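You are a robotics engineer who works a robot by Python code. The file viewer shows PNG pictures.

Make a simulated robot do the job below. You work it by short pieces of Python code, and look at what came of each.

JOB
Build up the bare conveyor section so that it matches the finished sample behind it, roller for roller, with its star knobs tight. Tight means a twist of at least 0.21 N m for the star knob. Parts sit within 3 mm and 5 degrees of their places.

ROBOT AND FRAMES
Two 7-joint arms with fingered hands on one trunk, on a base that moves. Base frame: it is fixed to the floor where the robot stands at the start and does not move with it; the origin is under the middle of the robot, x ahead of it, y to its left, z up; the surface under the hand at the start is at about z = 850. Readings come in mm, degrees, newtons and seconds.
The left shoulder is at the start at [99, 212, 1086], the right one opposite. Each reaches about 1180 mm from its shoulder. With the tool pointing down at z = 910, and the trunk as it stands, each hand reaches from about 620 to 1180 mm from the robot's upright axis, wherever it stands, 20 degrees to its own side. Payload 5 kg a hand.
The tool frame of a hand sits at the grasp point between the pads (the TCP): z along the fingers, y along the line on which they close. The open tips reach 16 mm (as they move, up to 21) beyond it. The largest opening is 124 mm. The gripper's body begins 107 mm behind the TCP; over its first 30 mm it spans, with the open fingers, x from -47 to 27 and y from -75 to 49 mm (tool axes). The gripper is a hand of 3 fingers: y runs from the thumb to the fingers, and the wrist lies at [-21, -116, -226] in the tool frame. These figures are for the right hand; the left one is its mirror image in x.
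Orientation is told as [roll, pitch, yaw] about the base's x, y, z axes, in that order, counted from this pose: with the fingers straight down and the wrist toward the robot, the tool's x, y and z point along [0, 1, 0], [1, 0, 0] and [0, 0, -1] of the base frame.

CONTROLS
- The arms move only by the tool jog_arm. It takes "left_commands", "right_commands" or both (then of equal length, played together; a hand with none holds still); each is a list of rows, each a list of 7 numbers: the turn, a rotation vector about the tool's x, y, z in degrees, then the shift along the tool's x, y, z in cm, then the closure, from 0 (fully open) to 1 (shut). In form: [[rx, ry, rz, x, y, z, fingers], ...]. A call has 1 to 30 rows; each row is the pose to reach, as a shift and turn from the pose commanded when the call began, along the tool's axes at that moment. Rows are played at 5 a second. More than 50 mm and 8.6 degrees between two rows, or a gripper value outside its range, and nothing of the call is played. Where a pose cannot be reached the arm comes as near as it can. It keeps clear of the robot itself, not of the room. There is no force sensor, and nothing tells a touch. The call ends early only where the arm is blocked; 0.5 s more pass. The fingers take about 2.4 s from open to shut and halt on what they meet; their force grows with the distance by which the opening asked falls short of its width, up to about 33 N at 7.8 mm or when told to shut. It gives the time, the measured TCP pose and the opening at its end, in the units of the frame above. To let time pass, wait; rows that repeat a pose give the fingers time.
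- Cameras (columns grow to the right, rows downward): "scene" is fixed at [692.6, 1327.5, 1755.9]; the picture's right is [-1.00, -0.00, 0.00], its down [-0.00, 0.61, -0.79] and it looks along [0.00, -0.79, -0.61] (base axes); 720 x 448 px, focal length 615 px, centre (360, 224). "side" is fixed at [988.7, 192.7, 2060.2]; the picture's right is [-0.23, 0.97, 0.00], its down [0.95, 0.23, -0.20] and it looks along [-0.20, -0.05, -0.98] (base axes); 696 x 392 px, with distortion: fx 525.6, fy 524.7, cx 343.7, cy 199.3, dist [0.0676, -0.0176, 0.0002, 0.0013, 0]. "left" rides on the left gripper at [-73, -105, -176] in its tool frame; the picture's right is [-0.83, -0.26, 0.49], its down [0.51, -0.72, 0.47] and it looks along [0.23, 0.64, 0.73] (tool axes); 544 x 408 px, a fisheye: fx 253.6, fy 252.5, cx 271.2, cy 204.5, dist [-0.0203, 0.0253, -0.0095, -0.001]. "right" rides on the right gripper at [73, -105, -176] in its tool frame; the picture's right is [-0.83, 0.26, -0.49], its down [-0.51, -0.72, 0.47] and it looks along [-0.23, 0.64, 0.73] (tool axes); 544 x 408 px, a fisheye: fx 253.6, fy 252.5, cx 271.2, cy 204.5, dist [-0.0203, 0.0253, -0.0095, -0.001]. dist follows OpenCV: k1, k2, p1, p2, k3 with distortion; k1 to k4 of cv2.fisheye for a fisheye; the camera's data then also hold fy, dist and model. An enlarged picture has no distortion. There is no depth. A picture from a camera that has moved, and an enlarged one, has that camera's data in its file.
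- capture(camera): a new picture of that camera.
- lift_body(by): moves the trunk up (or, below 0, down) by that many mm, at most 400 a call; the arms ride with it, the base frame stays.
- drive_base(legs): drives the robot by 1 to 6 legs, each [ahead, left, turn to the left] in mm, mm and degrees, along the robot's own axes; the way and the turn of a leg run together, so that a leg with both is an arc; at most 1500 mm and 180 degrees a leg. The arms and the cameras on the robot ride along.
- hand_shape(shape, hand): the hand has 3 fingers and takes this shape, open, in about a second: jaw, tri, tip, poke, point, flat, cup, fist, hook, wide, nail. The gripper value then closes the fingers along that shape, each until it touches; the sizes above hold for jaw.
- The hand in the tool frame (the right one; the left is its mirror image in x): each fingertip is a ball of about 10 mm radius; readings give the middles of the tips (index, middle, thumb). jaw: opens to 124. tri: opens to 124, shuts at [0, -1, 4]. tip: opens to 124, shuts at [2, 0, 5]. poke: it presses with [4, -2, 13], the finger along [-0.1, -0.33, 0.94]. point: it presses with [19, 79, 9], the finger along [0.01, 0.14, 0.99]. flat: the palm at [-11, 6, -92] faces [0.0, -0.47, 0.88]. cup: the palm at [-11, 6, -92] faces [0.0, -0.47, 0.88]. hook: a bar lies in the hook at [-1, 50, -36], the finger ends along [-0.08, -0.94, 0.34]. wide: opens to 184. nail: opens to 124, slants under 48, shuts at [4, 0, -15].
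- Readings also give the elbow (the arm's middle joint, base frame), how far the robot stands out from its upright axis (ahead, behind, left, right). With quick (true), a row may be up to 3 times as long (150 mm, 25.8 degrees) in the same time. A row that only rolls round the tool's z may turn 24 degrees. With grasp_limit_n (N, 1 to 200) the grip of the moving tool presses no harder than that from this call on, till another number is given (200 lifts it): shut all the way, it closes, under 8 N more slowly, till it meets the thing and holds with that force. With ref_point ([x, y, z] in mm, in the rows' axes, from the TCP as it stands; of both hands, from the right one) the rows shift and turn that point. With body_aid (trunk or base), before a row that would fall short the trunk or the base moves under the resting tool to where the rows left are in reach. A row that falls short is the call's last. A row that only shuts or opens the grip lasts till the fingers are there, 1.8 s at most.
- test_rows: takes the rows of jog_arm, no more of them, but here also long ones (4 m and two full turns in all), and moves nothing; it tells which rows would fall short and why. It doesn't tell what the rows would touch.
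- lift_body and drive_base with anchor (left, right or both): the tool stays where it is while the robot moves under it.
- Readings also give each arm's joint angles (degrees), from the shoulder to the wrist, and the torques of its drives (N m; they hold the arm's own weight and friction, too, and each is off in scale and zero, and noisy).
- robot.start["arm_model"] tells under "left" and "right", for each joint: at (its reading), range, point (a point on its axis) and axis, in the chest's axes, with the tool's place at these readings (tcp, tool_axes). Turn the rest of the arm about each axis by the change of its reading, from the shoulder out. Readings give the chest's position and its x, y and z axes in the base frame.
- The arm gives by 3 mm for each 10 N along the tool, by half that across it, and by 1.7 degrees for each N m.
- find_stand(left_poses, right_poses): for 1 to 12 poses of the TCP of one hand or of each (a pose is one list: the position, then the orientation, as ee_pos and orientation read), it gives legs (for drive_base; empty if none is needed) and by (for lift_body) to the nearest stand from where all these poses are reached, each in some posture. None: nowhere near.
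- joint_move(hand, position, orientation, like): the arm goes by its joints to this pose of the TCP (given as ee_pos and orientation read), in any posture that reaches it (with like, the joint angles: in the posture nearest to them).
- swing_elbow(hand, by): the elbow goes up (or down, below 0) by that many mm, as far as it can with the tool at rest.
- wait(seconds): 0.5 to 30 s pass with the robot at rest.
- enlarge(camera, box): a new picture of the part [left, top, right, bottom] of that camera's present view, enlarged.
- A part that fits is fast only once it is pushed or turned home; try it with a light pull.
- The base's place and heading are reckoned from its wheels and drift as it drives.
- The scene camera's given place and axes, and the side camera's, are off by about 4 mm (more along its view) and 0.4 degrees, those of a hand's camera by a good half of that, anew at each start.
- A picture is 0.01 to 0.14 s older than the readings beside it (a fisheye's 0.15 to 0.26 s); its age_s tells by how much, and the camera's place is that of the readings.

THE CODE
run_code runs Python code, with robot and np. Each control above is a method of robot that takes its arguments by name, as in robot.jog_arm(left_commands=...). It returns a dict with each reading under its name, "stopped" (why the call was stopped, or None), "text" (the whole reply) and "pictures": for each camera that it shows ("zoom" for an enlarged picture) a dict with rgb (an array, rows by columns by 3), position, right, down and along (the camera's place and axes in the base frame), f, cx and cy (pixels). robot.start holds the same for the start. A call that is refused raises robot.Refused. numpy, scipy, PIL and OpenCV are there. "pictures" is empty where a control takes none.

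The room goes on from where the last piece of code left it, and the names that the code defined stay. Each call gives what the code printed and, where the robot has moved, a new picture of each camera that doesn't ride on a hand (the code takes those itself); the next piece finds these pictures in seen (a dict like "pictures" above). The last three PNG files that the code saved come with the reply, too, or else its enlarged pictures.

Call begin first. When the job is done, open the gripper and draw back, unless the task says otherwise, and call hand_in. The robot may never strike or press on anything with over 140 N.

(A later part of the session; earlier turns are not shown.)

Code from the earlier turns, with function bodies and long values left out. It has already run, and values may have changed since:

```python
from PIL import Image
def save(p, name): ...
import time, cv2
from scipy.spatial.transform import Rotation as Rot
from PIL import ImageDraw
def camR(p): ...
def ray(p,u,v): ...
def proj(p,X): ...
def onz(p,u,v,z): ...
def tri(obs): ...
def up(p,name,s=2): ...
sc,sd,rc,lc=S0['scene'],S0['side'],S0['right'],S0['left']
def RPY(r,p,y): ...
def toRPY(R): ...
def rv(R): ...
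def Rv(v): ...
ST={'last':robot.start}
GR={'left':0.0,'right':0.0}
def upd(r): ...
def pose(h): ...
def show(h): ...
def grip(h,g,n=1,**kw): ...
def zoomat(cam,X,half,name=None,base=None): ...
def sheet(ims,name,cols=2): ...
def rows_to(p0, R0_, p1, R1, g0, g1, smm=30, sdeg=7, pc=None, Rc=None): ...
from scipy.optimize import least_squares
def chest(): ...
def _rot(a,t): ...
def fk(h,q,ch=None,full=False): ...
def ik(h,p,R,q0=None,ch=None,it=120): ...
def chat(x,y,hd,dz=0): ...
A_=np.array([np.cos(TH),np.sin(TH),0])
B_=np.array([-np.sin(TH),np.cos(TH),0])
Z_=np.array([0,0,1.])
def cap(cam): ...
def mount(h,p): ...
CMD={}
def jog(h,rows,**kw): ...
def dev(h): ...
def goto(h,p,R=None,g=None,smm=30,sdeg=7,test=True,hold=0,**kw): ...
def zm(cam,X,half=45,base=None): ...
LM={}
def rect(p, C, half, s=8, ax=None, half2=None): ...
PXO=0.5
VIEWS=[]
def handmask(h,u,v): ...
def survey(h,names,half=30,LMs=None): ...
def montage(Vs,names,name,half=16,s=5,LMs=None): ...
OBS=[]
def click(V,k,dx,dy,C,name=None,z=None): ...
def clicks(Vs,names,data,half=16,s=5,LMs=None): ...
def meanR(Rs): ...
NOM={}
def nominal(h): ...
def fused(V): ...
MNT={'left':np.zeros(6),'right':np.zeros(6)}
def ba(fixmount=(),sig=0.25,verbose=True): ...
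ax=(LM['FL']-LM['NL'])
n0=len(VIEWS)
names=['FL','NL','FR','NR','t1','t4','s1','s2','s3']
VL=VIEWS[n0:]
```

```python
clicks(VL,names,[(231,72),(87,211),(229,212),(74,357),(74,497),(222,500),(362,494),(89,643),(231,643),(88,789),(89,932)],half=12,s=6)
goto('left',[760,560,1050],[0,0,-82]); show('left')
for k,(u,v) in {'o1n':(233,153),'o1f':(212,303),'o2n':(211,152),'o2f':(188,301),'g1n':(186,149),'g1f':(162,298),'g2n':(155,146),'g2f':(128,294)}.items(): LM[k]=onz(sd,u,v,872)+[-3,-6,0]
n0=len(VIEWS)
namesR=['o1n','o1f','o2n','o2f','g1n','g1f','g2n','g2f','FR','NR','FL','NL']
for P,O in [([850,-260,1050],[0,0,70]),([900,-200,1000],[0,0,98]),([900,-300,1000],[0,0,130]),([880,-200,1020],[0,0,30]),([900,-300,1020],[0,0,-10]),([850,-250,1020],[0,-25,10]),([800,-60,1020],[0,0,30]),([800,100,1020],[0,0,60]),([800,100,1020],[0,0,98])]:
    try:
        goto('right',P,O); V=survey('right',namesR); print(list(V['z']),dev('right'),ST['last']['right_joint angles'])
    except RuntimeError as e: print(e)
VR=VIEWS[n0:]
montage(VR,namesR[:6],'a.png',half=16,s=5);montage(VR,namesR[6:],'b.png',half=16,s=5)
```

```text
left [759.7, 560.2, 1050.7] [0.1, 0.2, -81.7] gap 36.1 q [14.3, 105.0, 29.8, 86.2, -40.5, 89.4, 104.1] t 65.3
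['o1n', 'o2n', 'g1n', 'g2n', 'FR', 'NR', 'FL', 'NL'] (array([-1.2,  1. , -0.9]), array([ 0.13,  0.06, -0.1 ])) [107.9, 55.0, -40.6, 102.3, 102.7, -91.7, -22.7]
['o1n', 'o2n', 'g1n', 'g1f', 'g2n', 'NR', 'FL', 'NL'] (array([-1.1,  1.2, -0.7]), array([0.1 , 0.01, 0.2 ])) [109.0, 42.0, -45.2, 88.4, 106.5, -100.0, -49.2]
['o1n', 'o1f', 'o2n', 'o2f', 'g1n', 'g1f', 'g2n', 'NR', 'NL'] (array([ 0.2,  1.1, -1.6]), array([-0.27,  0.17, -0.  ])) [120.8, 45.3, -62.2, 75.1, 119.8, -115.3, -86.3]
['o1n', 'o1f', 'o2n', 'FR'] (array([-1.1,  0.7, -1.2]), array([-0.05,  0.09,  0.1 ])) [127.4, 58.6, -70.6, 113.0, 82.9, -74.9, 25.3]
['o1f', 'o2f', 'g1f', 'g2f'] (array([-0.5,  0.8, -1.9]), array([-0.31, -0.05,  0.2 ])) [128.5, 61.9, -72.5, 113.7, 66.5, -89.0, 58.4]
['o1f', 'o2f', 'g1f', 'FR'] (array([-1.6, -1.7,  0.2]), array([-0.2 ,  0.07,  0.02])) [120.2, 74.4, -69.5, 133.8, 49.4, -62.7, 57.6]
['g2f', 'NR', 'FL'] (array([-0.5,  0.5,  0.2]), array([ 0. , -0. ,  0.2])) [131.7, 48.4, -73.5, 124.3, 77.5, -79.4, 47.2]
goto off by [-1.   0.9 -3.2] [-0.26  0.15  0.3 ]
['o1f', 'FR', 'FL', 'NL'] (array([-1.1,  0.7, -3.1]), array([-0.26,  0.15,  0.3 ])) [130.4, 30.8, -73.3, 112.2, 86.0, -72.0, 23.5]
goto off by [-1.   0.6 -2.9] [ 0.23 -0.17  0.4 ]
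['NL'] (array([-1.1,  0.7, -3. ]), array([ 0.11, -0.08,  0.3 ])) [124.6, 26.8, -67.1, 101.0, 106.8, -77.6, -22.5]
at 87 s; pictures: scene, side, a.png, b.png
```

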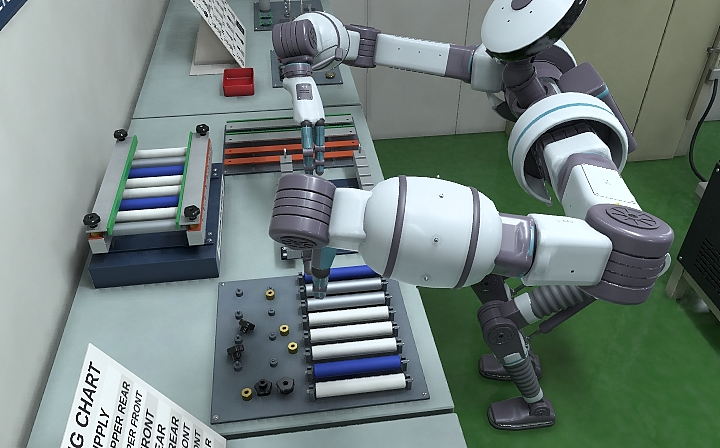

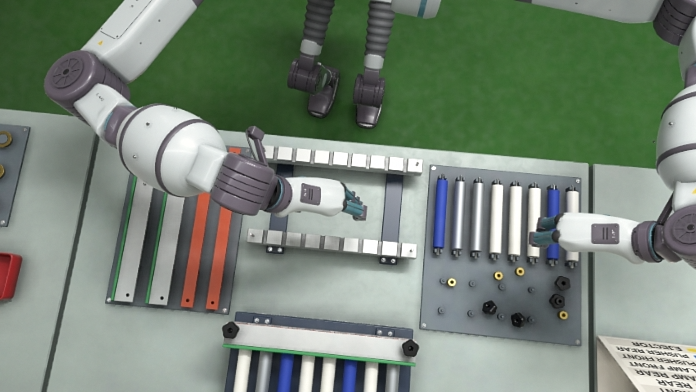

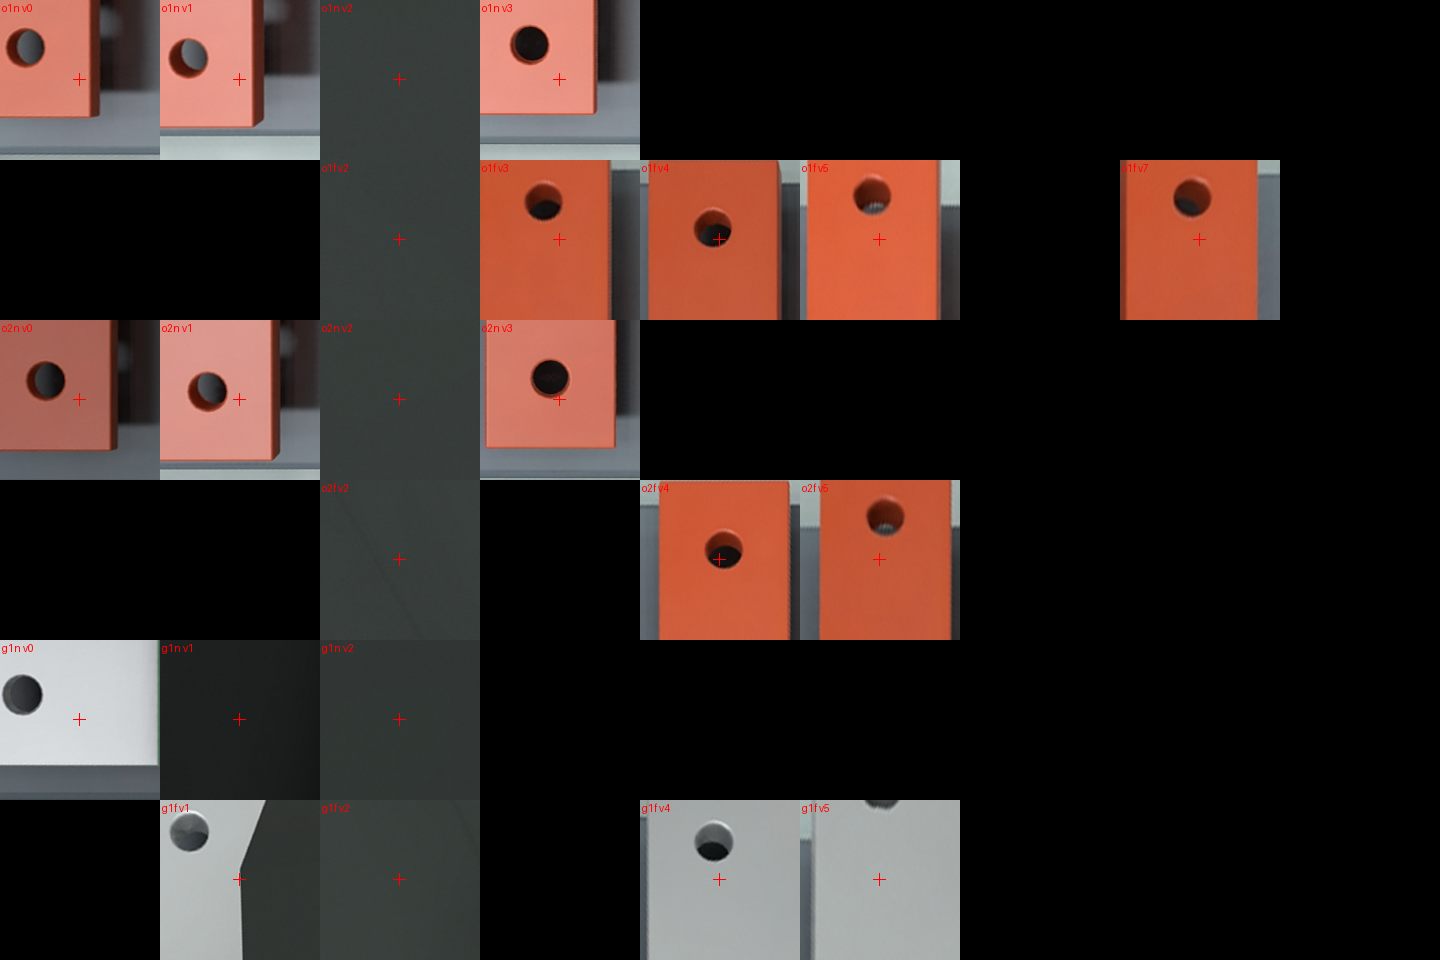

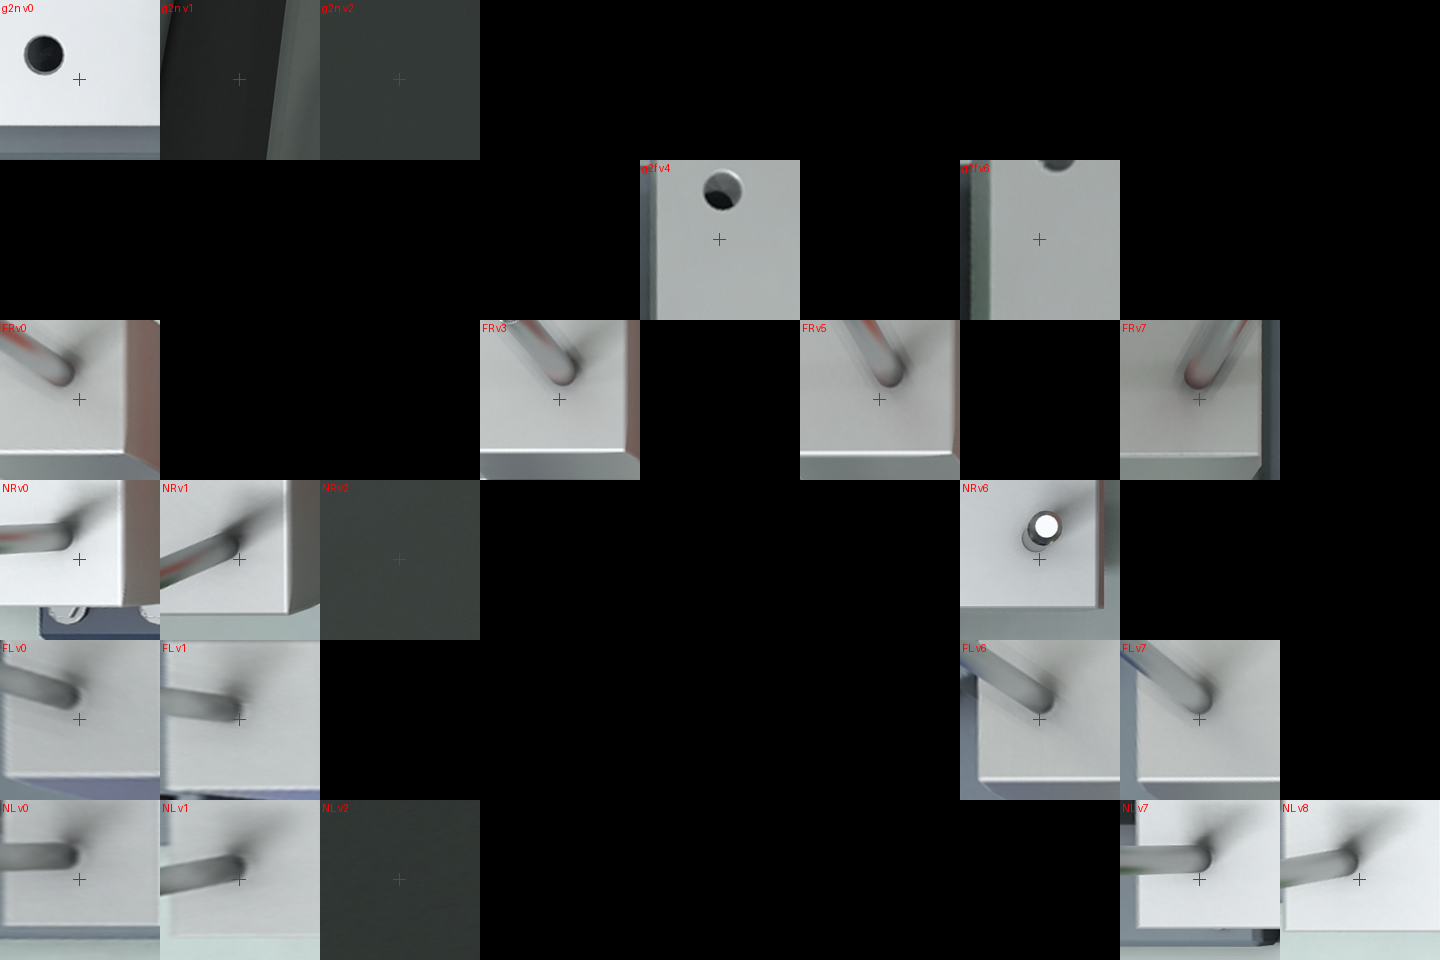

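```python
clicks(VR,namesR[:6],[(26,48),(188.5,58.5),(529.5,45.5),(543.5,201.5),(712.5,227.5),(872,195),(1192,197.5),(46,381),(207.5,391.5),(550,378.5),(723.5,549.5),(885,516),(22.5,694.5),(189,832),(713.5,841.5)])
clicks(VR,namesR[6:],[(44,55),(722.5,190),(60,373),(562,372),(889,374),(1198,376),(58,537),(225,546),(1036,538),(65,696),(227,709),(1040,700),(1198,700),(64,856),(231,867),(1197,859),(1344,862)])
NOM['right']=nominal('right'); print(NOM['right'][0])
ba()
for a,b in [('NL','FL'),('NR','FR'),('FR','FL'),('NR','NL'),('o1n','o1f'),('o2n','o2f'),('t1','t4'),('t4','t3')]:
    d=LM[b]-LM[a]; print(a,b,np.linalg.norm(d[:2]).round(2),np.degrees(np.arctan2(d[1],d[0])).round(2),d[2].round(2))
print(NOM['left'][0]+MNT['left'][:3],NOM['right'][0]+MNT['right'][:3])
```

```text
[  73.03 -104.2  -176.67]
FL [834.48 302.21 920.93] [0.31 0.26 0.79] [0.15, 0.11, 0.21, 0.12, 0.1, 0.2, 0.1, 0.07, 0.12, 0.03]
FR [882.44 -37.94 920.78] [0.37 0.33 0.83] [0.03, 0.03, 0.07, 0.08, 0.1]
NL [642.69 275.24 920.79] [0.3  0.29 0.83] [0.04, 0.12, 0.12, 0.21, 0.27, 0.01, 0.04, 0.05, 0.02, 0.02, 0.11]
NR [690.41 -64.88 920.78] [0.34 0.36 0.86] [0.03, 0.05, 0.14, 0.07, 0.16, 0.05]
g1f [1057.58 -202.79  879.02] [1.19 0.51 1.86] [0.05, 0.05]
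g1n [ 716.14 -249.69  874.09] [ 2.24  7.08 29.13] [0.0]
g2f [1071.18 -278.06  875.28] [18.96  5.09 22.85] [0.0]
g2n [ 726.56 -325.06  872.16] [ 1.45  0.99 29.96] [0.0]
o1f [1041.7   -94.37  874.7 ] [0.73 0.39 0.96] [0.16, 0.05, 0.1, 0.14]
o1n [ 701.09 -142.14  874.32] [0.45 0.51 1.28] [0.03, 0.03, 0.02]
o2f [1048.89 -148.78  875.12] [1.16 0.46 1.28] [0.02, 0.02]
o2n [ 708.89 -196.65  874.59] [0.46 0.43 1.3 ] [0.06, 0.02, 0.04]
s1 [874.71 409.79 872.52] [0.46 0.3  0.92] [0.09, 0.12, 0.12, 0.07]
s2 [836.1  507.49 872.16] [0.5  0.33 1.11] [0.08, 0.11, 0.04, 0.01]
s3 [815.54 551.84 872.68] [0.33 0.35 0.89] [0.06, 0.09, 0.07, 0.16]
s4 [886.86 657.06 872.42] [0.4  0.43 0.96] [0.03, 0.09, 0.05, 0.07]
t1 [621.98 319.51 859.59] [0.32 0.34 0.94] [0.13, 0.17, 0.26, 0.15, 0.09, 0.12, 0.13]
t2 [574.28 647.87 858.52] [18.91  5.75 22.59] [0.0]
t3 [934.47 698.28 861.39] [0.81 0.75 1.24] [0.07, 0.1, 0.07]
t4 [980.78 370.27 860.84] [0.68 0.33 1.  ] [0.12, 0.14, 0.16, 0.09]
mount [ 0.8  -3.08 -0.23 -0.08 -0.15 -0.04  1.34 -3.4  -0.18  0.01  0.26 -0.  ] 
+- [0.57 0.43 0.82 0.06 0.09 0.05 0.59 0.52 0.86 0.07 0.07 0.05] rms 0.1042041434711013 view corr rms [0.22 0.32 0.23 0.01 0.01 0.01]
NL FL 193.68 8.01 0.14
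NR FR 193.92 7.99 0.0
FR FL 343.52 98.03 0.15
NR NL 343.45 97.99 0.01
o1n o1f 343.94 7.98 0.38
o2n o2f 343.36 8.01 0.52
t1 t4 362.37 8.05 1.24
t4 t3 331.26 98.04 0.56
[ -72.79 -106.71 -177.08] [  74.36 -107.6  -176.85]
at 87 s; pictures: none, as the robot has not moved
```

```python
C0=np.mean([LM[k] for k in ['FL','FR','NL','NR']],0); C0[2]=0; print(C0)
def W(a,b,z): return C0+a*A_+b*B_+z*Z_
def AB(X): X=np.array(X,float)-C0; return np.array([X@A_,X@B_,X@Z_]).T
for k in LM: print(k,AB(LM[k]),end='; ')
def state(h):
    p=cap(h); r=ST['last']
    V={'h':h,'p':p,'pose':pose(h),'cmd':CMD[h],'fk':fk(h,r[h+'_joint angles']),'z':{}}
    V['T']=fused(V); V['pc']=corr(V,p); return V
def corr(V,z):
    h=V['h']; p,R=V.get('T') or fused(V)
    if 'd' in V: p=p+V['d'][:3]; R=Rv(V['d'][3:])@R
    Rc=R@Rv(MNT[h][3:])@NOM[h][1]; z=dict(z); z['position']=p+R@(NOM[h][0]+MNT[h][:3]); z['right'],z['down'],z['along']=Rc.T
    return z
def look(V,X,half=40): return corr(V,zm(V['h'],X,half,V['pc']))
def grid(p,C,half,s=8,half2=None,step=5,label='',ax=None,marks=()):
    im=Image.fromarray(rect(p,C,half,s,ax,half2)); d=ImageDraw.Draw(im); w,hh=im.size; cx,cy=(w-1)/2,(hh-1)/2
    for i in range(-int(half//step),int(half//step)+1):
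        x=cx+i*step*s; d.line([x,0,x,6],fill='red'); d.line([x,hh-7,x,hh],fill='red')
    h2=half2 or half
    for i in range(-int(h2//step),int(h2//step)+1):
        y=cy+i*step*s; d.line([0,y,6,y],fill='red'); d.line([w-7,y,w,y],fill='red')
    d.line([cx-6,cy,cx+6,cy],fill='red'); d.line([cx,cy-6,cx,cy+6],fill='red'); d.text((10,10),label,fill='red')
    for (mx,my,rr) in marks: d.ellipse([cx+(mx-rr)*s,cy+(my-rr)*s,cx+(mx+rr)*s,cy+(my+rr)*s],outline='cyan')
    return im
def circ3(im,p,C,r,n=(0,0,1),col='cyan'):
    n=np.array(n,float); n/=np.linalg.norm(n); e1=np.cross(n,[0.3,0.5,0.1]); e1/=np.linalg.norm(e1); e2=np.cross(n,e1)
    t=np.linspace(0,2*np.pi,49)[:,None]; uv=proj(p,np.array(C)+r*(np.cos(t)*e1+np.sin(t)*e2))-PXO
    ImageDraw.Draw(im).line([tuple(x) for x in uv],fill=col)
def toim(p): return Image.fromarray(np.asarray(p['rgb']).astype(np.uint8))
def tips(h,im,p,T,r=10.5):
    for t in ST['last'][h+'_fingertips']:
        X=T[0]+T[1]@np.array(t); circ3(im,p,X,r,X-p['position'])
V=state('right')
z1=look(V,W(-95,0,921),120); z2=look(V,W(-95,90,921),90)
g1=grid(z1,W(-95,0,920.8),90,7,25); g2=grid(z2,W(-95,110,920.8),90,7,25)
sheet([g1,g2],'a.png',1)
VLs=state('left'); z=look(VLs,VLs['T'][0],50); im=toim(z); tips('left',im,z,VLs['T']); im.save('b.png')
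```

```text
[762.5  118.66   0.  ]
t1 [-111.2   218.45  859.59]; t2 [-112.74  550.26  858.52]; t3 [250.96 550.05 861.39]; t4 [251.17 218.79 860.84]; s1 [151.63 272.68 872.52]; s2 [127.   374.8  872.16]; s3 [112.81 421.58 872.68]; s4 [198.07 515.85 872.42]; FL [ 96.82 171.75 920.93]; NL [-96.86 171.73 920.79]; FR [  96.98 -171.77  920.78]; NR [ -96.94 -171.72  920.78]; o1n [ -97.11 -249.71  874.32]; o1f [ 246.83 -249.81  874.7 ]; o2n [ -96.97 -304.78  874.59]; o2f [ 246.38 -304.69  875.12]; g1n [ -97.17 -358.31  874.09]; g1f [ 247.47 -359.39  879.02]; g2n [ -97.35 -434.39  872.16]; g2f [ 250.46 -435.81  875.28];
at 87 s; pictures: a.png, b.png
```

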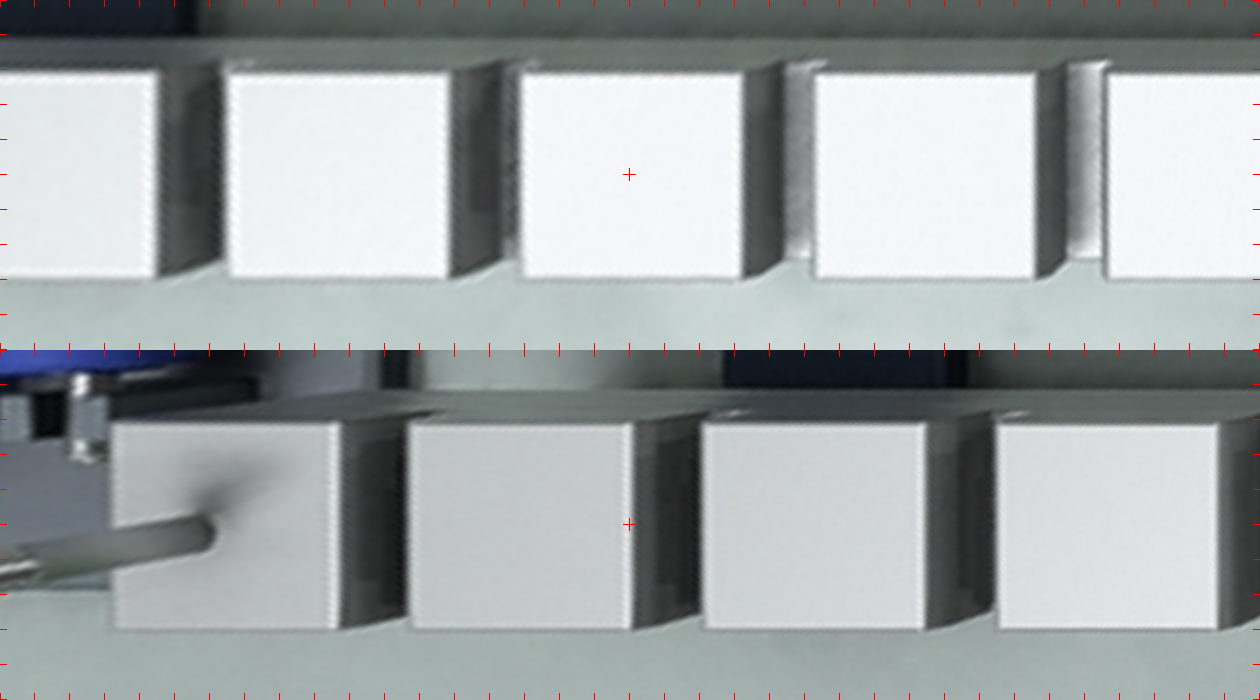

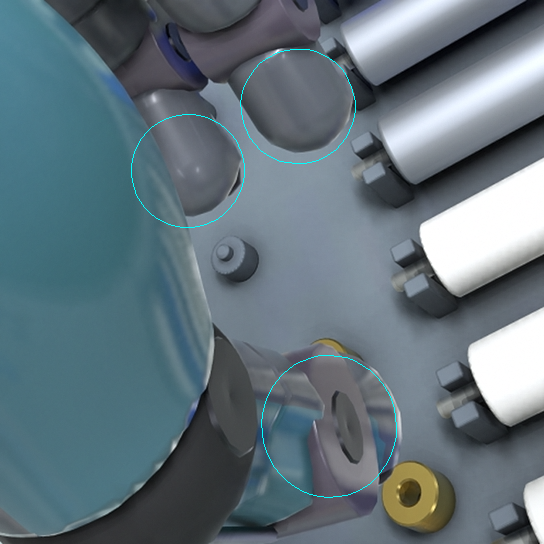

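```python
goto('right',[850,-260,1100],[0,0,70])
goto('left',W(60,400,1010),[0,0,-82]); upd(robot.wait(seconds=0.5))
Va=state('left'); za=[look(Va,W(-10,290,880),100),look(Va,W(-10,450,880),100)]
goto('left',W(20,480,1010),[0,0,-70]); upd(robot.wait(seconds=0.5))
Vb=state('left'); zb=[look(Vb,W(-10,330,880),100),look(Vb,W(-10,480,880),100)]
sheet([grid(za[0],W(-5,310,880),90,4,105,10),grid(zb[0],W(-5,310,880),90,4,105,10)],'a.png')
sheet([grid(za[1],W(-5,470,880),90,4,105,10),grid(zb[1],W(-5,470,880),90,4,105,10)],'b.png')
print(AB(Va['pc']['position']),AB(Vb['pc']['position']))
```

```text
[ -12.76  505.88 1188.06] [ -72.92  569.86 1186.59]
at 93 s; pictures: scene, side, a.png, b.png
```

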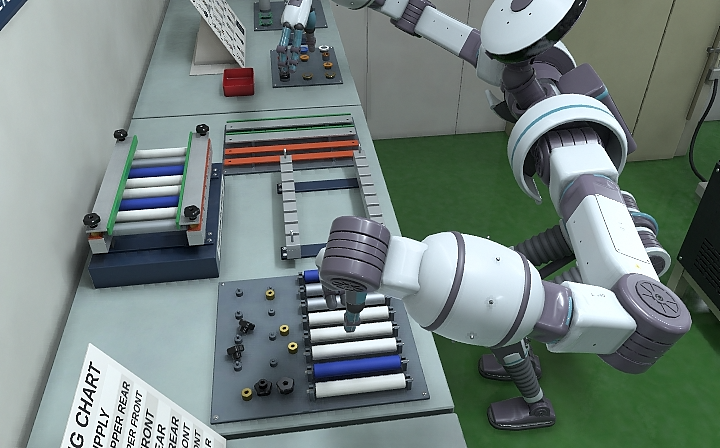

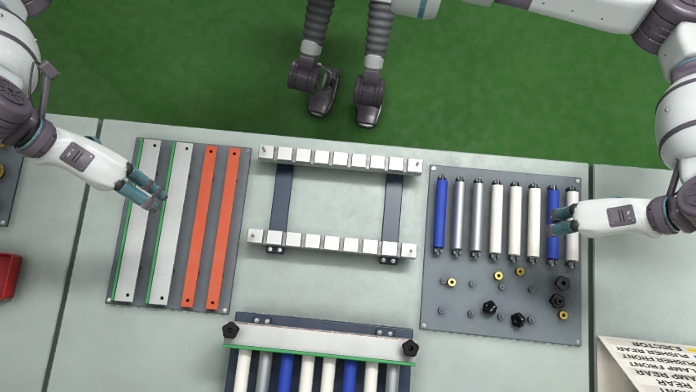

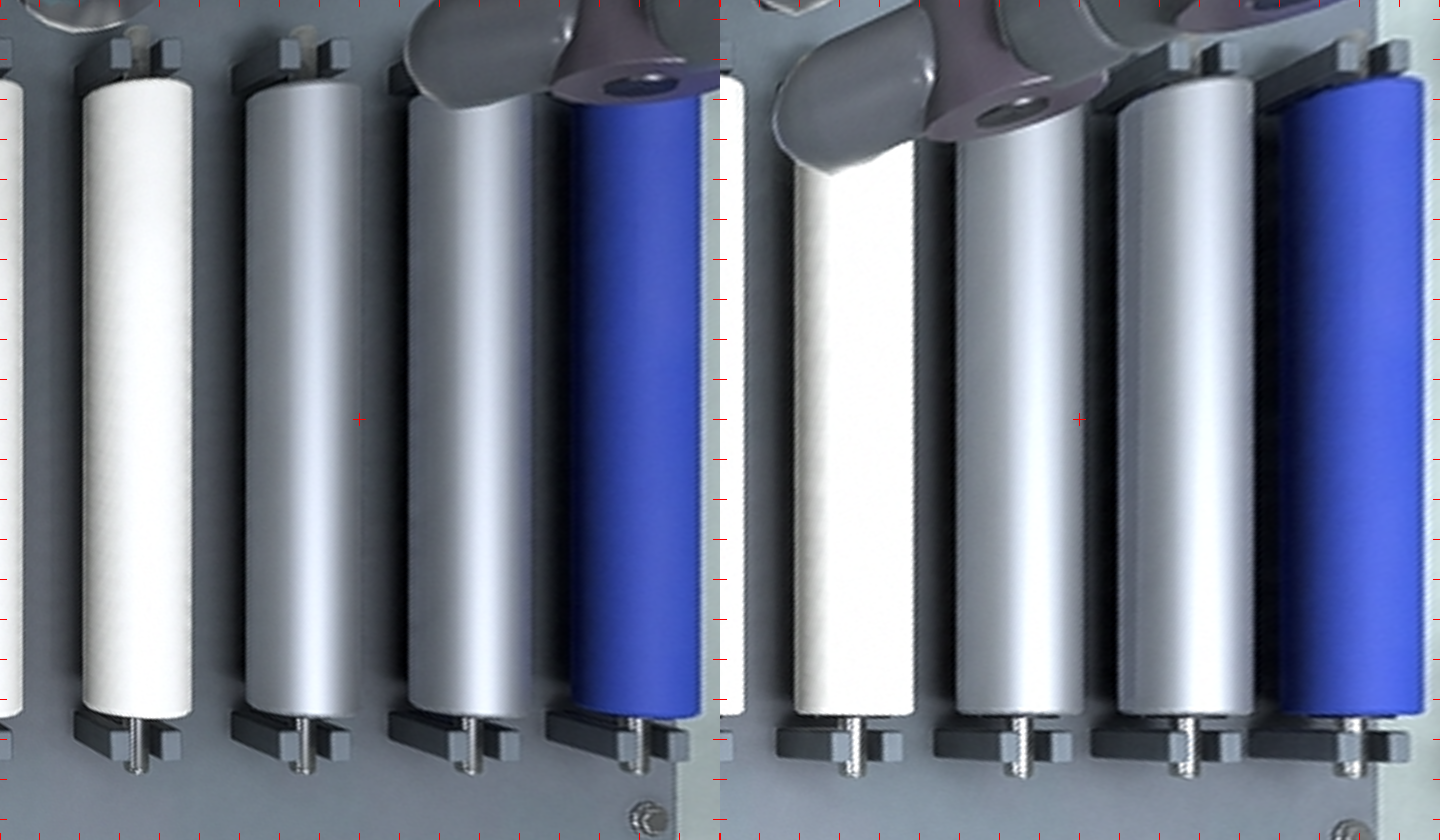

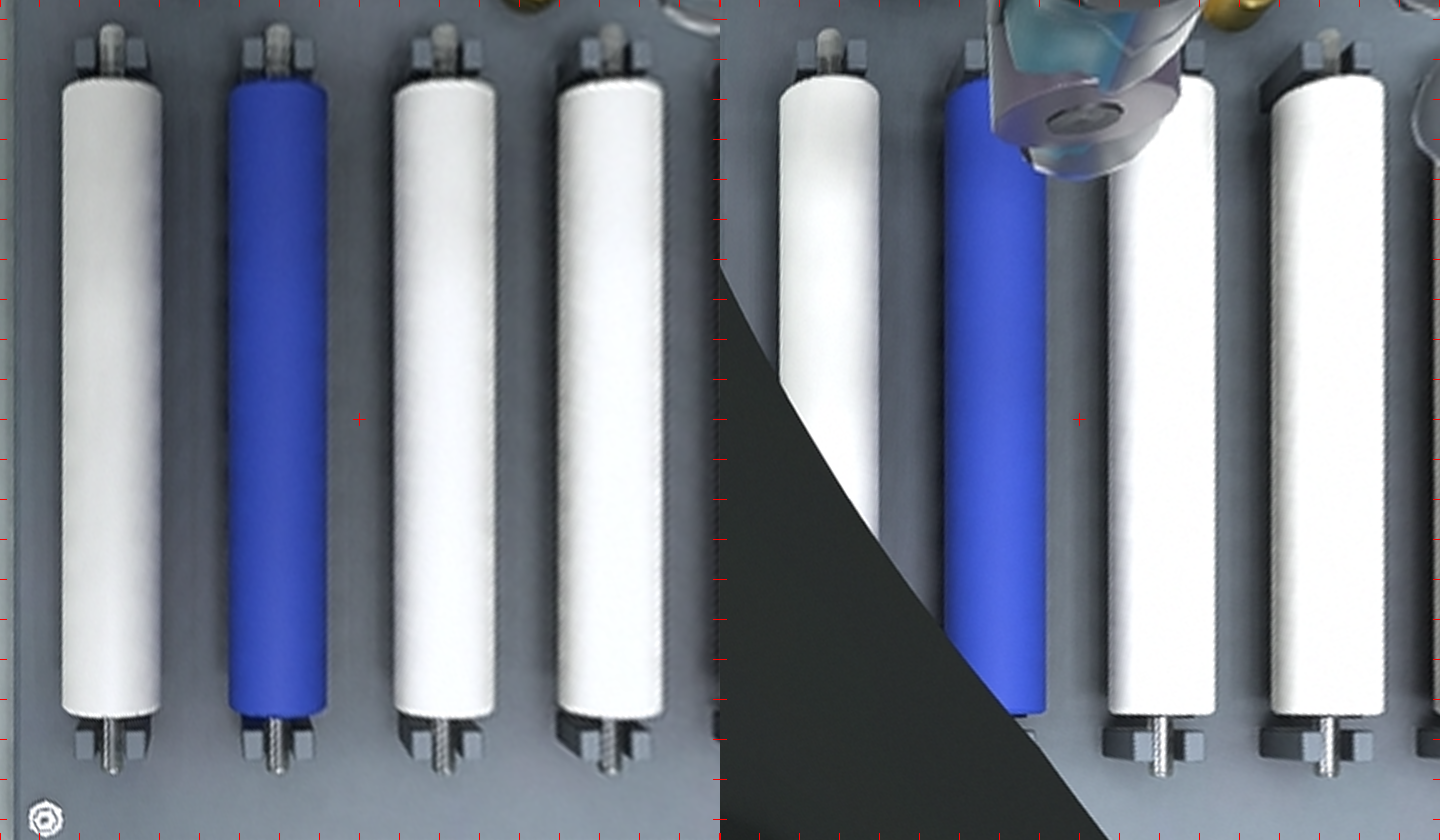

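```python
goto('left',[720,500,1080],[0,0,-40]); show('left')
try:
    goto('left',[720,500,1080],[39,0,0]); show('left')
except RuntimeError as e:
    r=upd(robot.joint_move(hand='left',position=[720,500,1080],orientation=[39,0,0])); CMD['left']=(np.array([720,500,1080.]),RPY(39,0,0)); show('left')
ims=[];PROF={}
for shp,g in [('tri',0.77),('tri',0.70),('tip',0.85),('tip',0.70)]:
    if ST['last']['left_shape']!=shp: upd(robot.hand_shape(shape=shp,hand='left'))
    r=grip('left',g,2); print(shp,g,r['left_finger_gap'],r['left_fingertips'])
    p,R=CMD['left']; z=zm('scene',p-R[:,2]*25,60); PROF[(shp,g)]=(z,p,R,r['left_fingertips'])
    ims.append(grid(z,p-R[:,2]*20,70,5,50,10,label=f'{shp} {g}',ax=(R[:,1],R[:,2]),marks=[(t[1],t[2]+20,10) for t in r['left_fingertips']]))
sheet(ims,'a.png')
```

```text
left [720.1, 499.8, 1080.9] [0.0, 0.0, -39.9] gap 36.1 q [33.4, 88.3, 34.6, 108.8, -69.2, 84.7, 163.3] t 94.5
TEST: left hand would fall short: row 5, 6, 7, 8 (row 5: joint 2, 7 at its end (1 is at the shoulder); short by 3.0 mm and 5.0 degrees; another posture of the arm reaches the last pose; with body_aid the robot looks for a place from which the rows are in reach)
left fingertips at the last pose, as now bent (base frame): [[748.0, 494.0, 1069.0], [748.0, 513.0, 1085.0], [691.0, 503.0, 1077.0]]
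left [720.6, 499.7, 1080.3] [38.9, 0.0, 0.1] gap 36.1 q [30.0, 101.9, 30.4, 132.7, -116.8, 94.0, -151.1] t 102.6
tri 0.77 29.1 [[-11.8, 23.7, 4.9], [13.4, 24.0, 4.6], [-0.3, -25.3, 3.0]]
tri 0.7 36.9 [[-11.2, 27.0, 4.8], [12.7, 27.9, 4.8], [-0.3, -29.0, 2.4]]
tip 0.85 17.1 [[-2.0, 18.4, 5.3], [13.0, -4.5, -56.8], [0.3, -20.6, 3.3]]
tip 0.7 34.4 [[-1.5, 28.7, 5.3], [12.8, -4.3, -56.6], [0.3, -29.1, 2.7]]
at 109 s; pictures: scene, side, a.png
```

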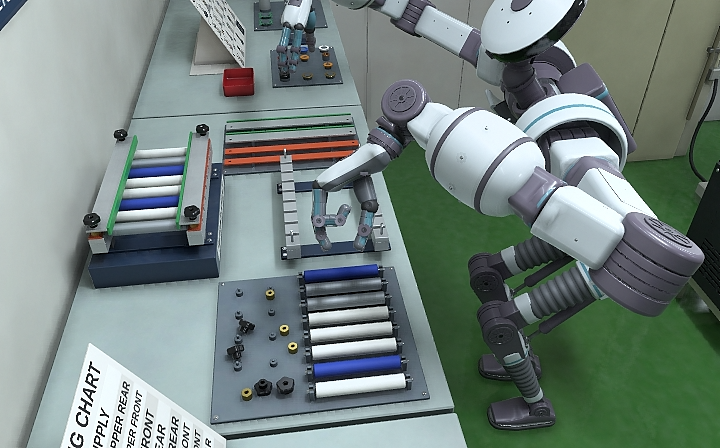

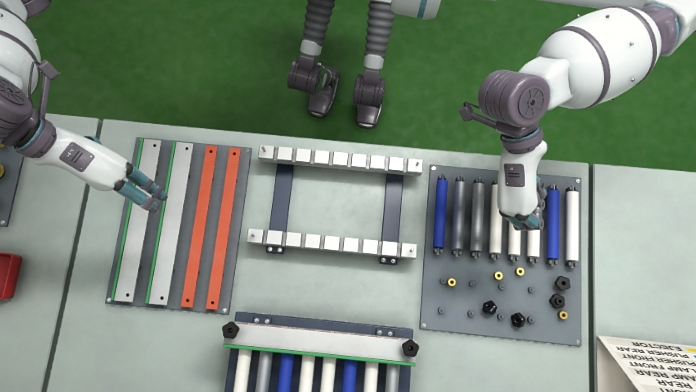

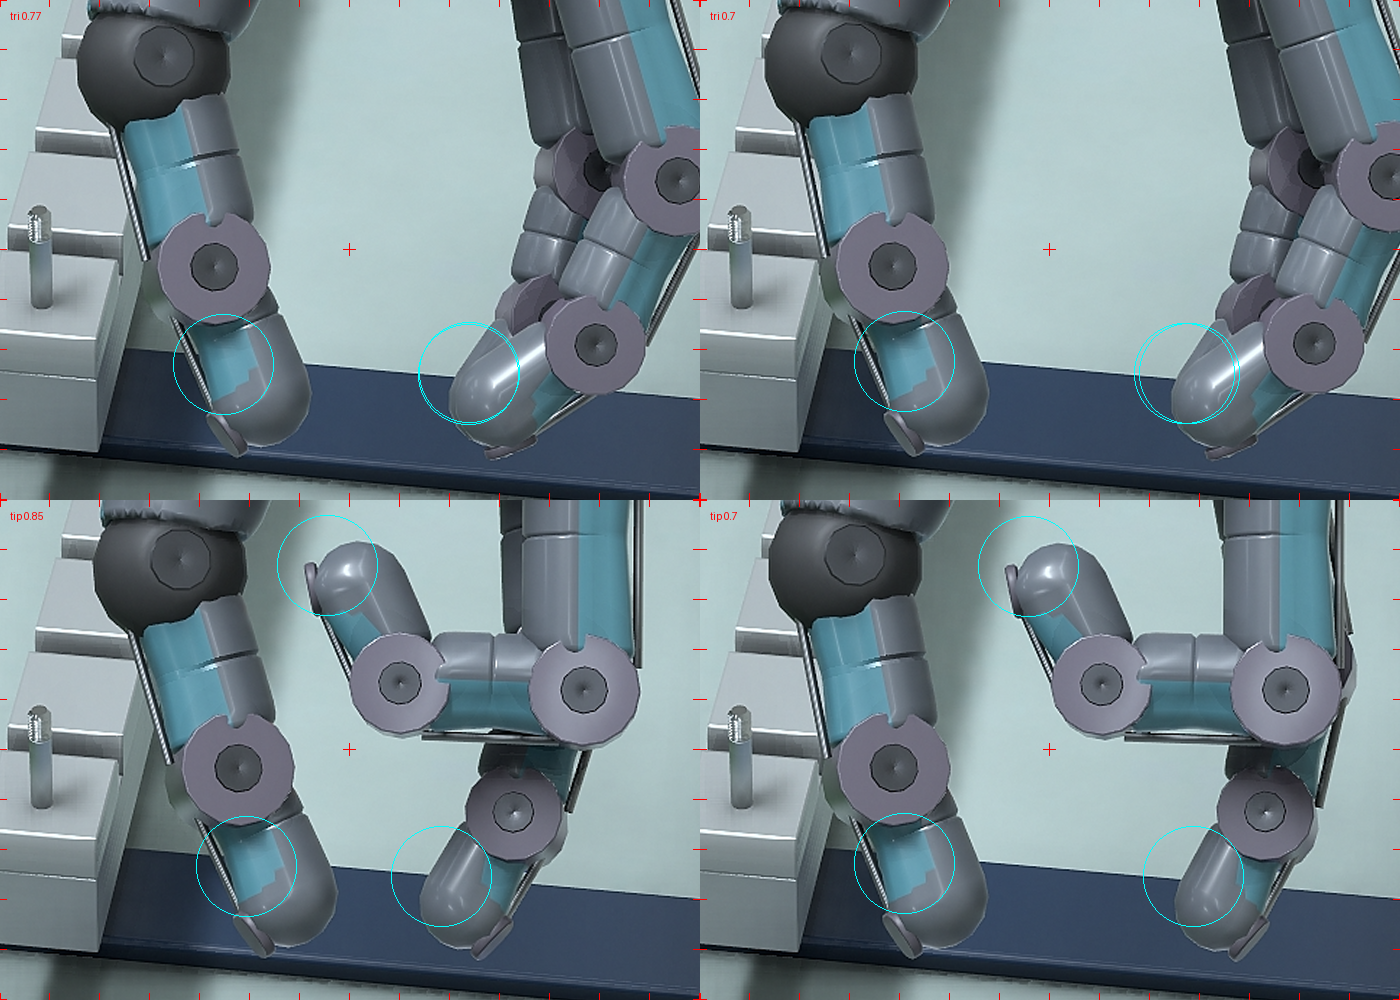

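```python
def Rroll(th,yaw=-82): return Rv(A_*th)@RPY(0,0,yaw)
qa=[8,114,28,97,145,-70,-71]; qb=[14,105,30,86,-40,89,104]
for nm,q0 in [('A',qa),('B',qb)]:
    for b,z,th in [(531,880,-18),(531,980,-18),(363,880,-18),(237,880,22),(237,980,22),(147,915,-15),(21,915,0),(-21,915,18),(-147,915,18),(-147,980,18)]:
        q,e,m=ik('left',W(0,b,z),Rroll(th),q0); print(nm,b,z,th,q.round(0),round(e,1),round(m))
# roller axes from silhouettes in the two rectified views
def cyl(o,bl,br,zp=880):
    a1=np.arctan2(bl-o[1],o[2]-zp); a2=np.arctan2(br-o[1],o[2]-zp); return (a1+a2)/2,abs(a1-a2)/2
oa,ob=AB(Va['pc']['position']),AB(Vb['pc']['position'])
for nm,c,pa,pb in [('t8',470,(62.5,161.5),(779.5,879)),('t7',470,(229,327),(945,1046)),('t6',470,(394,495.5),(1109,1215.5)),('t5',470,(559,663.5),(1271.5,1385)),('t4',310,(83.5,191.5),(795,914))]:
    ta,wa=cyl(oa,c-(pa[0]-359.5)/4,c-(pa[1]-359.5)/4); tb,wb=cyl(ob,c-(pb[0]-1079.5)/4,c-(pb[1]-1079.5)/4)
    z=((ob[1]+ob[2]*np.tan(tb))-(oa[1]+oa[2]*np.tan(ta)))/(np.tan(tb)-np.tan(ta)); b=oa[1]+(oa[2]-z)*np.tan(ta)
    print(nm,round(b,2),round(z,2),'dia',round(2*np.sin(wa)*(oa[2]-z)/np.cos(ta),2), 'b if z=877',round(oa[1]+(oa[2]-877)*np.tan(ta),2))
```

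```text
A 531 880 -18 [ 23.  82.  22.  80. 136. -98. -88.] 0.0 17
A 531 980 -18 [  22.   87.   29.   79.  140. -102.  -82.] 0.0 13
A 363 880 -18 [ 37.  72.  14. 101. 127. -89. -68.] 0.0 26
A 237 880 22 [-10. 110.  47. 119. 111. -70. -41.] 0.0 25
A 237 980 22 [ -4. 111.  52. 116. 118. -79. -41.] 0.0 28
A 147 915 -15 [-33. 101.  70. 117. 136. -55. -59.] 0.0 27
A 21 915 0 [-29. 120.  69. 120. 119. -51. -32.] 0.0 24
A -21 915 18 [-32. 134.  76. 117. 108. -67. -15.] 0.0 13
A -147 915 18 [-41. 147.  86. 109. 103. -70.  -6.] 11.8 0
A -147 980 18 [-36. 147.  88. 107. 108. -73.  -7.] 18.3 0
B 531 880 -18 [-15.  87.  52.  80. -37.  94.  87.] 0.0 21
B 531 980 -18 [-15.  88.  63.  79. -37. 101.  96.] 0.0 14
B 363 880 -18 [  1.  87.  36. 101. -39.  77. 101.] 0.0 38
B 237 880 22 [  9. 125.  18. 119. -55.  54. 129.] 0.0 22
B 237 980 22 [ 17. 125.  22. 116. -49.  65. 128.] 0.0 22
B 147 915 -15 [  8. 114.  19. 117. -20.  45. 100.] 0.0 27
B 21 915 0 [ -5. 131.  38. 120. -39.  37. 131.] 0.0 16
B -21 915 18 [-13. 140.  52. 117. -58.  52. 156.] 0.1 7
B -147 915 18 [-29. 147.  71. 109. -68.  59. 171.] 38.9 0
B -147 980 18 [-23. 147.  71. 107. -61.  62. 168.] 44.0 0
t8 532.16 876.16 dia 24.95 b if z=877 532.09
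t7 490.22 876.49 dia 24.73 b if z=877 490.25
t6 448.13 876.49 dia 25.21 b if z=877 448.23
t5 405.9 875.85 dia 25.19 b if z=877 406.26
t4 363.84 875.87 dia 24.88 b if z=877 364.36
at 109 s; pictures: none, as the robot has not moved
```

```python
def jmove(h,p,R,like=None):
    R=RPY(*R) if np.ndim(R)==1 else R
    kw={} if like is None else {'like':[float(x) for x in like]}
    r=upd(robot.joint_move(hand=h,position=[float(x) for x in p],orientation=[float(x) for x in toRPY(R)],**kw)); CMD[h]=(np.array(p,float),R); show(h); print(dev(h)); return r
upd(robot.hand_shape(shape='tri',hand='left')); GR['left']=0
q,e,m=ik('left',W(0,480,1060),Rroll(-15),qa); jmove('left',W(0,480,1060),Rroll(-15),q)
TB=[238.2+42*i for i in range(8)]; TZ=876.3
def gfor(gap): return 1-gap/124
grip('left',gfor(30),2)
goto('left',W(0,TB[7],TZ+70),Rroll(-17)); upd(robot.wait(seconds=0.5)); show('left'); print(ST['last']['left_fingertips'],dev('left'))
V=state('left'); up(V['p'],'a.png')
```

```text
left [696.5, 594.6, 1058.8] [-0.1, -15.1, -82.0] gap 116.9 q [9.6, 90.7, 46.7, 84.4, 141.9, -100.2, -72.6] t 118.7
(array([ 0.8 ,  0.61, -1.2 ]), array([-0.11,  0.08, -0.03]))
left [688.5, 645.4, 945.6] [0.0, -16.9, -82.0] gap 29.6 q [6.7, 86.5, 40.5, 79.8, 139.7, -99.6, -84.9] t 123.5
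[[-12.0, 24.6, 4.7], [12.2, 24.1, 4.6], [0.4, -25.5, 3.7]] (array([ 0.06, -0.28, -0.7 ]), array([ 0.1 ,  0.01, -0.  ]))
at 123 s; pictures: scene, side, a.png
```

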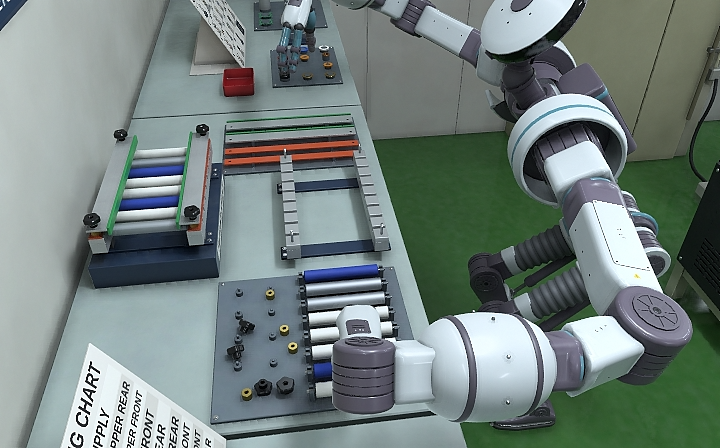

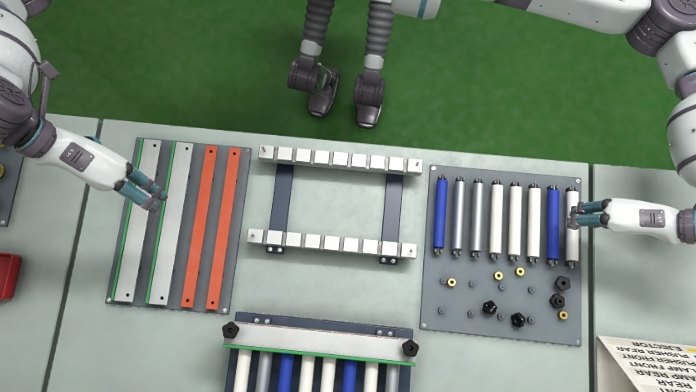

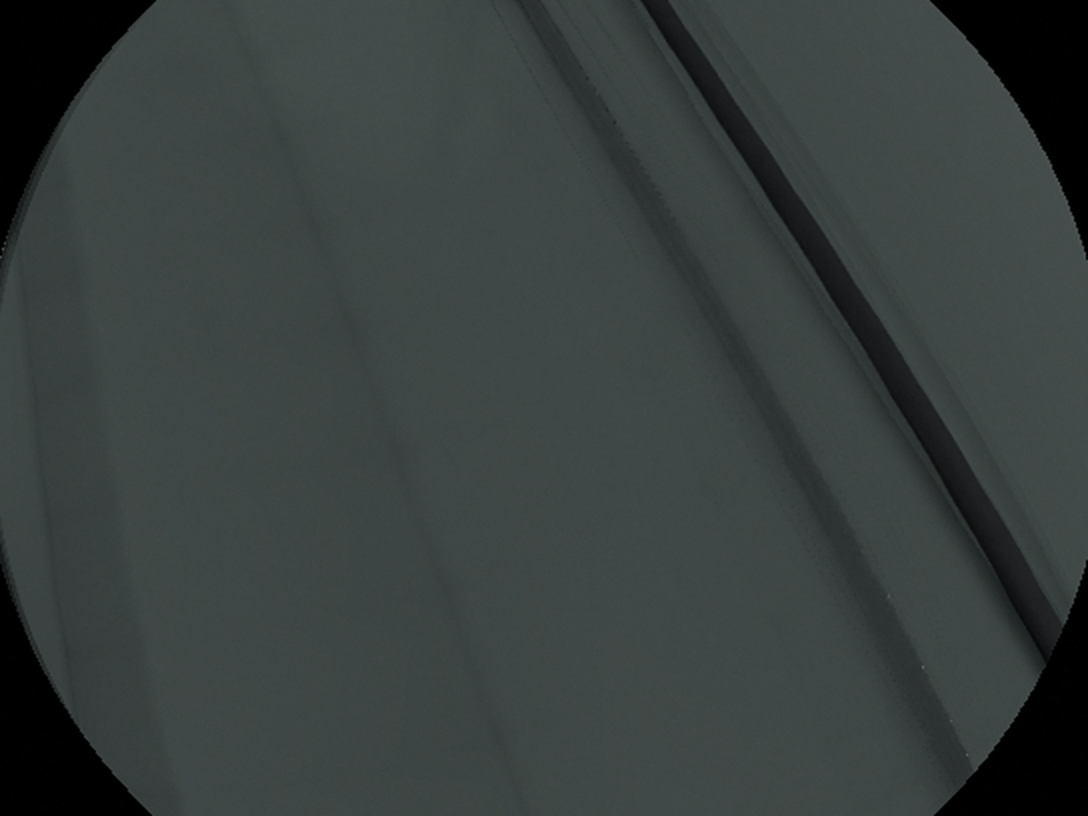

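```python
r=upd(robot.swing_elbow(hand='left',by=120)); show('left'); print(r['left_elbow'],dev('left'))
def roller_pose(h,b,z,th,off=0.0,a=0.0,delta=3.5):
    R=Rroll(th,-82 if h=='left' else 98)
    return W(a,b+off,z)-R@np.array([0,-0.3,4.2+delta]),R
p,R=roller_pose('left',TB[7],TZ,-18,1.2)
goto('left',p+[0,0,25],R,hold=1); goto('left',p,R,smm=6,hold=1); show('left'); print(dev('left'))
V=state('left'); up(V['p'],'a.png',1)
z=zm('side',W(0,TB[7],TZ),45); z2=zm('scene',W(0,TB[7],TZ),60); sheet([z,z2],'b.png')
```

```text
left [688.4, 645.5, 946.9] [0.1, -17.0, -82.0] gap 29.6 q [-9.8, 87.4, 53.3, 79.6, 141.2, -97.8, -87.2] t 127.0
[266.5, 695.9, 1078.6] (array([-0.04, -0.18,  0.6 ]), array([ 0.01, -0.09,  0.03]))
left [687.9, 647.8, 882.5] [0.0, -17.9, -82.1] gap 29.6 q [-12.5, 87.4, 47.2, 78.5, 143.2, -93.6, -94.6] t 129.2
(array([-0.08, -1.14, -1.22]), array([ 0.1 ,  0.01, -0.1 ]))
at 129 s; pictures: scene, side, a.png, b.png
```

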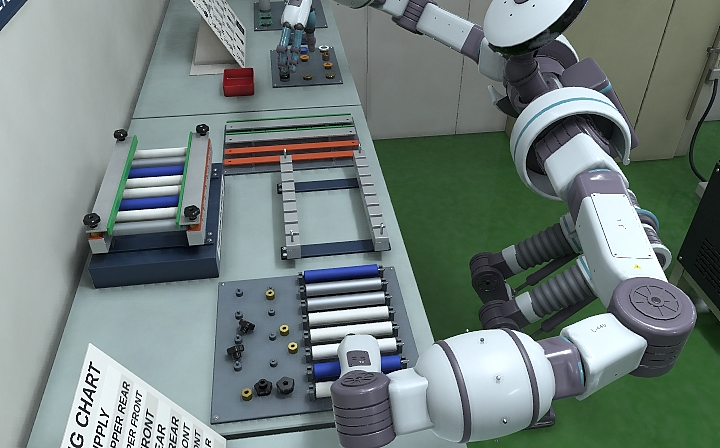

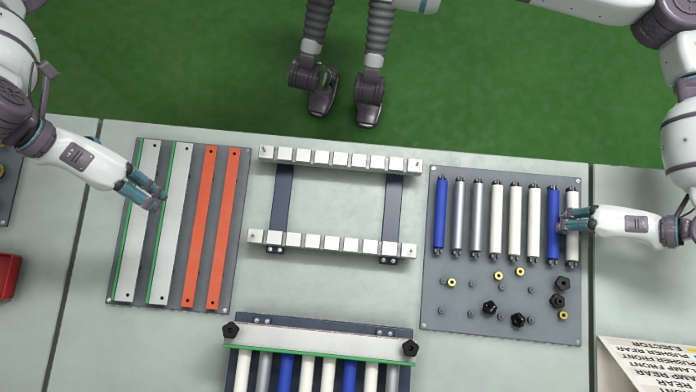

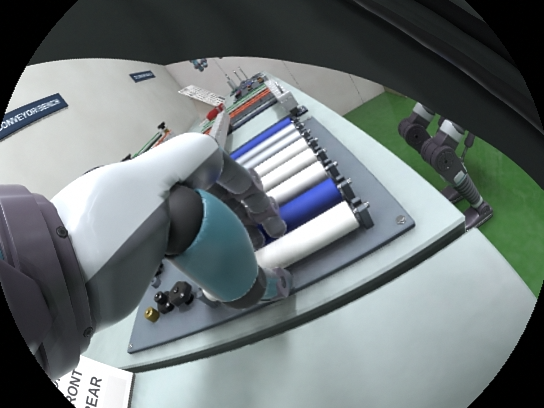

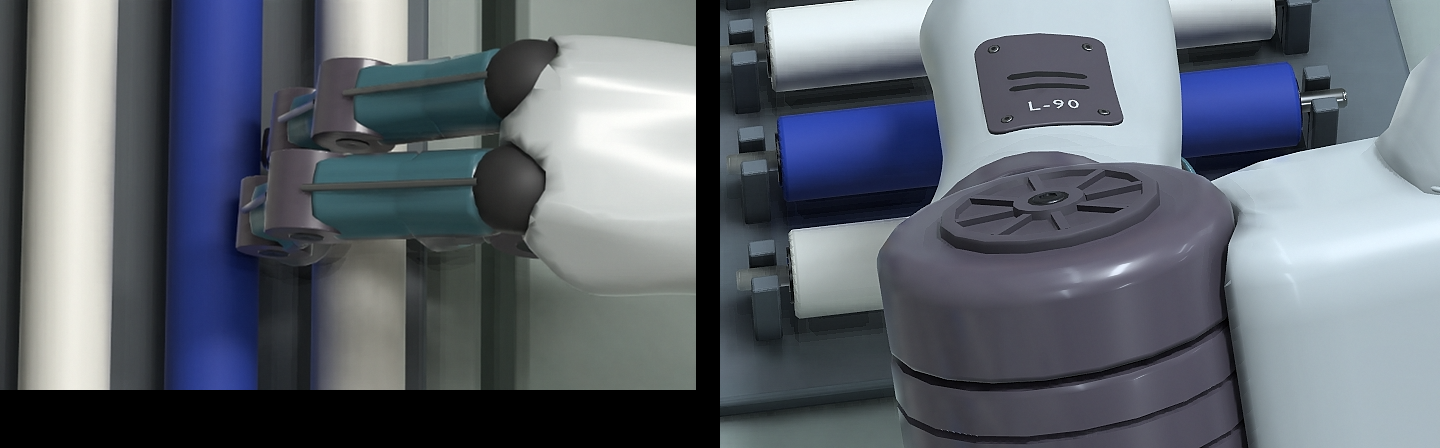

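```python
p,R=roller_pose('left',TB[7],TZ,-18,0.4)
goto('left',p,R,g=gfor(25))
r=grip('left',1.0,2,grasp_limit_n=20); print(r['left_finger_gap'],r['left_fingertips'],dev('left'))
goto('left',p+[0,0,30],R,smm=8,hold=1); r=ST['last']; print(r['left_finger_gap'],r['left_fingertips'],dev('left'))
V=state('left'); z=look(V,V['T'][0],110); save(z,'a.png')
```

```text
19.4 [[-12.2, 18.6, 5.1], [13.0, 19.2, 5.5], [0.4, -19.5, 2.7]] (array([-0.09,  0.65, -0.32]), array([ 0.1 ,  0.01, -0.1 ]))
19.6 [[-12.2, 18.6, 5.1], [13.0, 19.2, 5.5], [0.4, -19.5, 2.7]] (array([ 0.61, -0.25, -1.02]), array([ 0.21, -0.07, -0.07]))
at 132 s; pictures: scene, side, a.png
```

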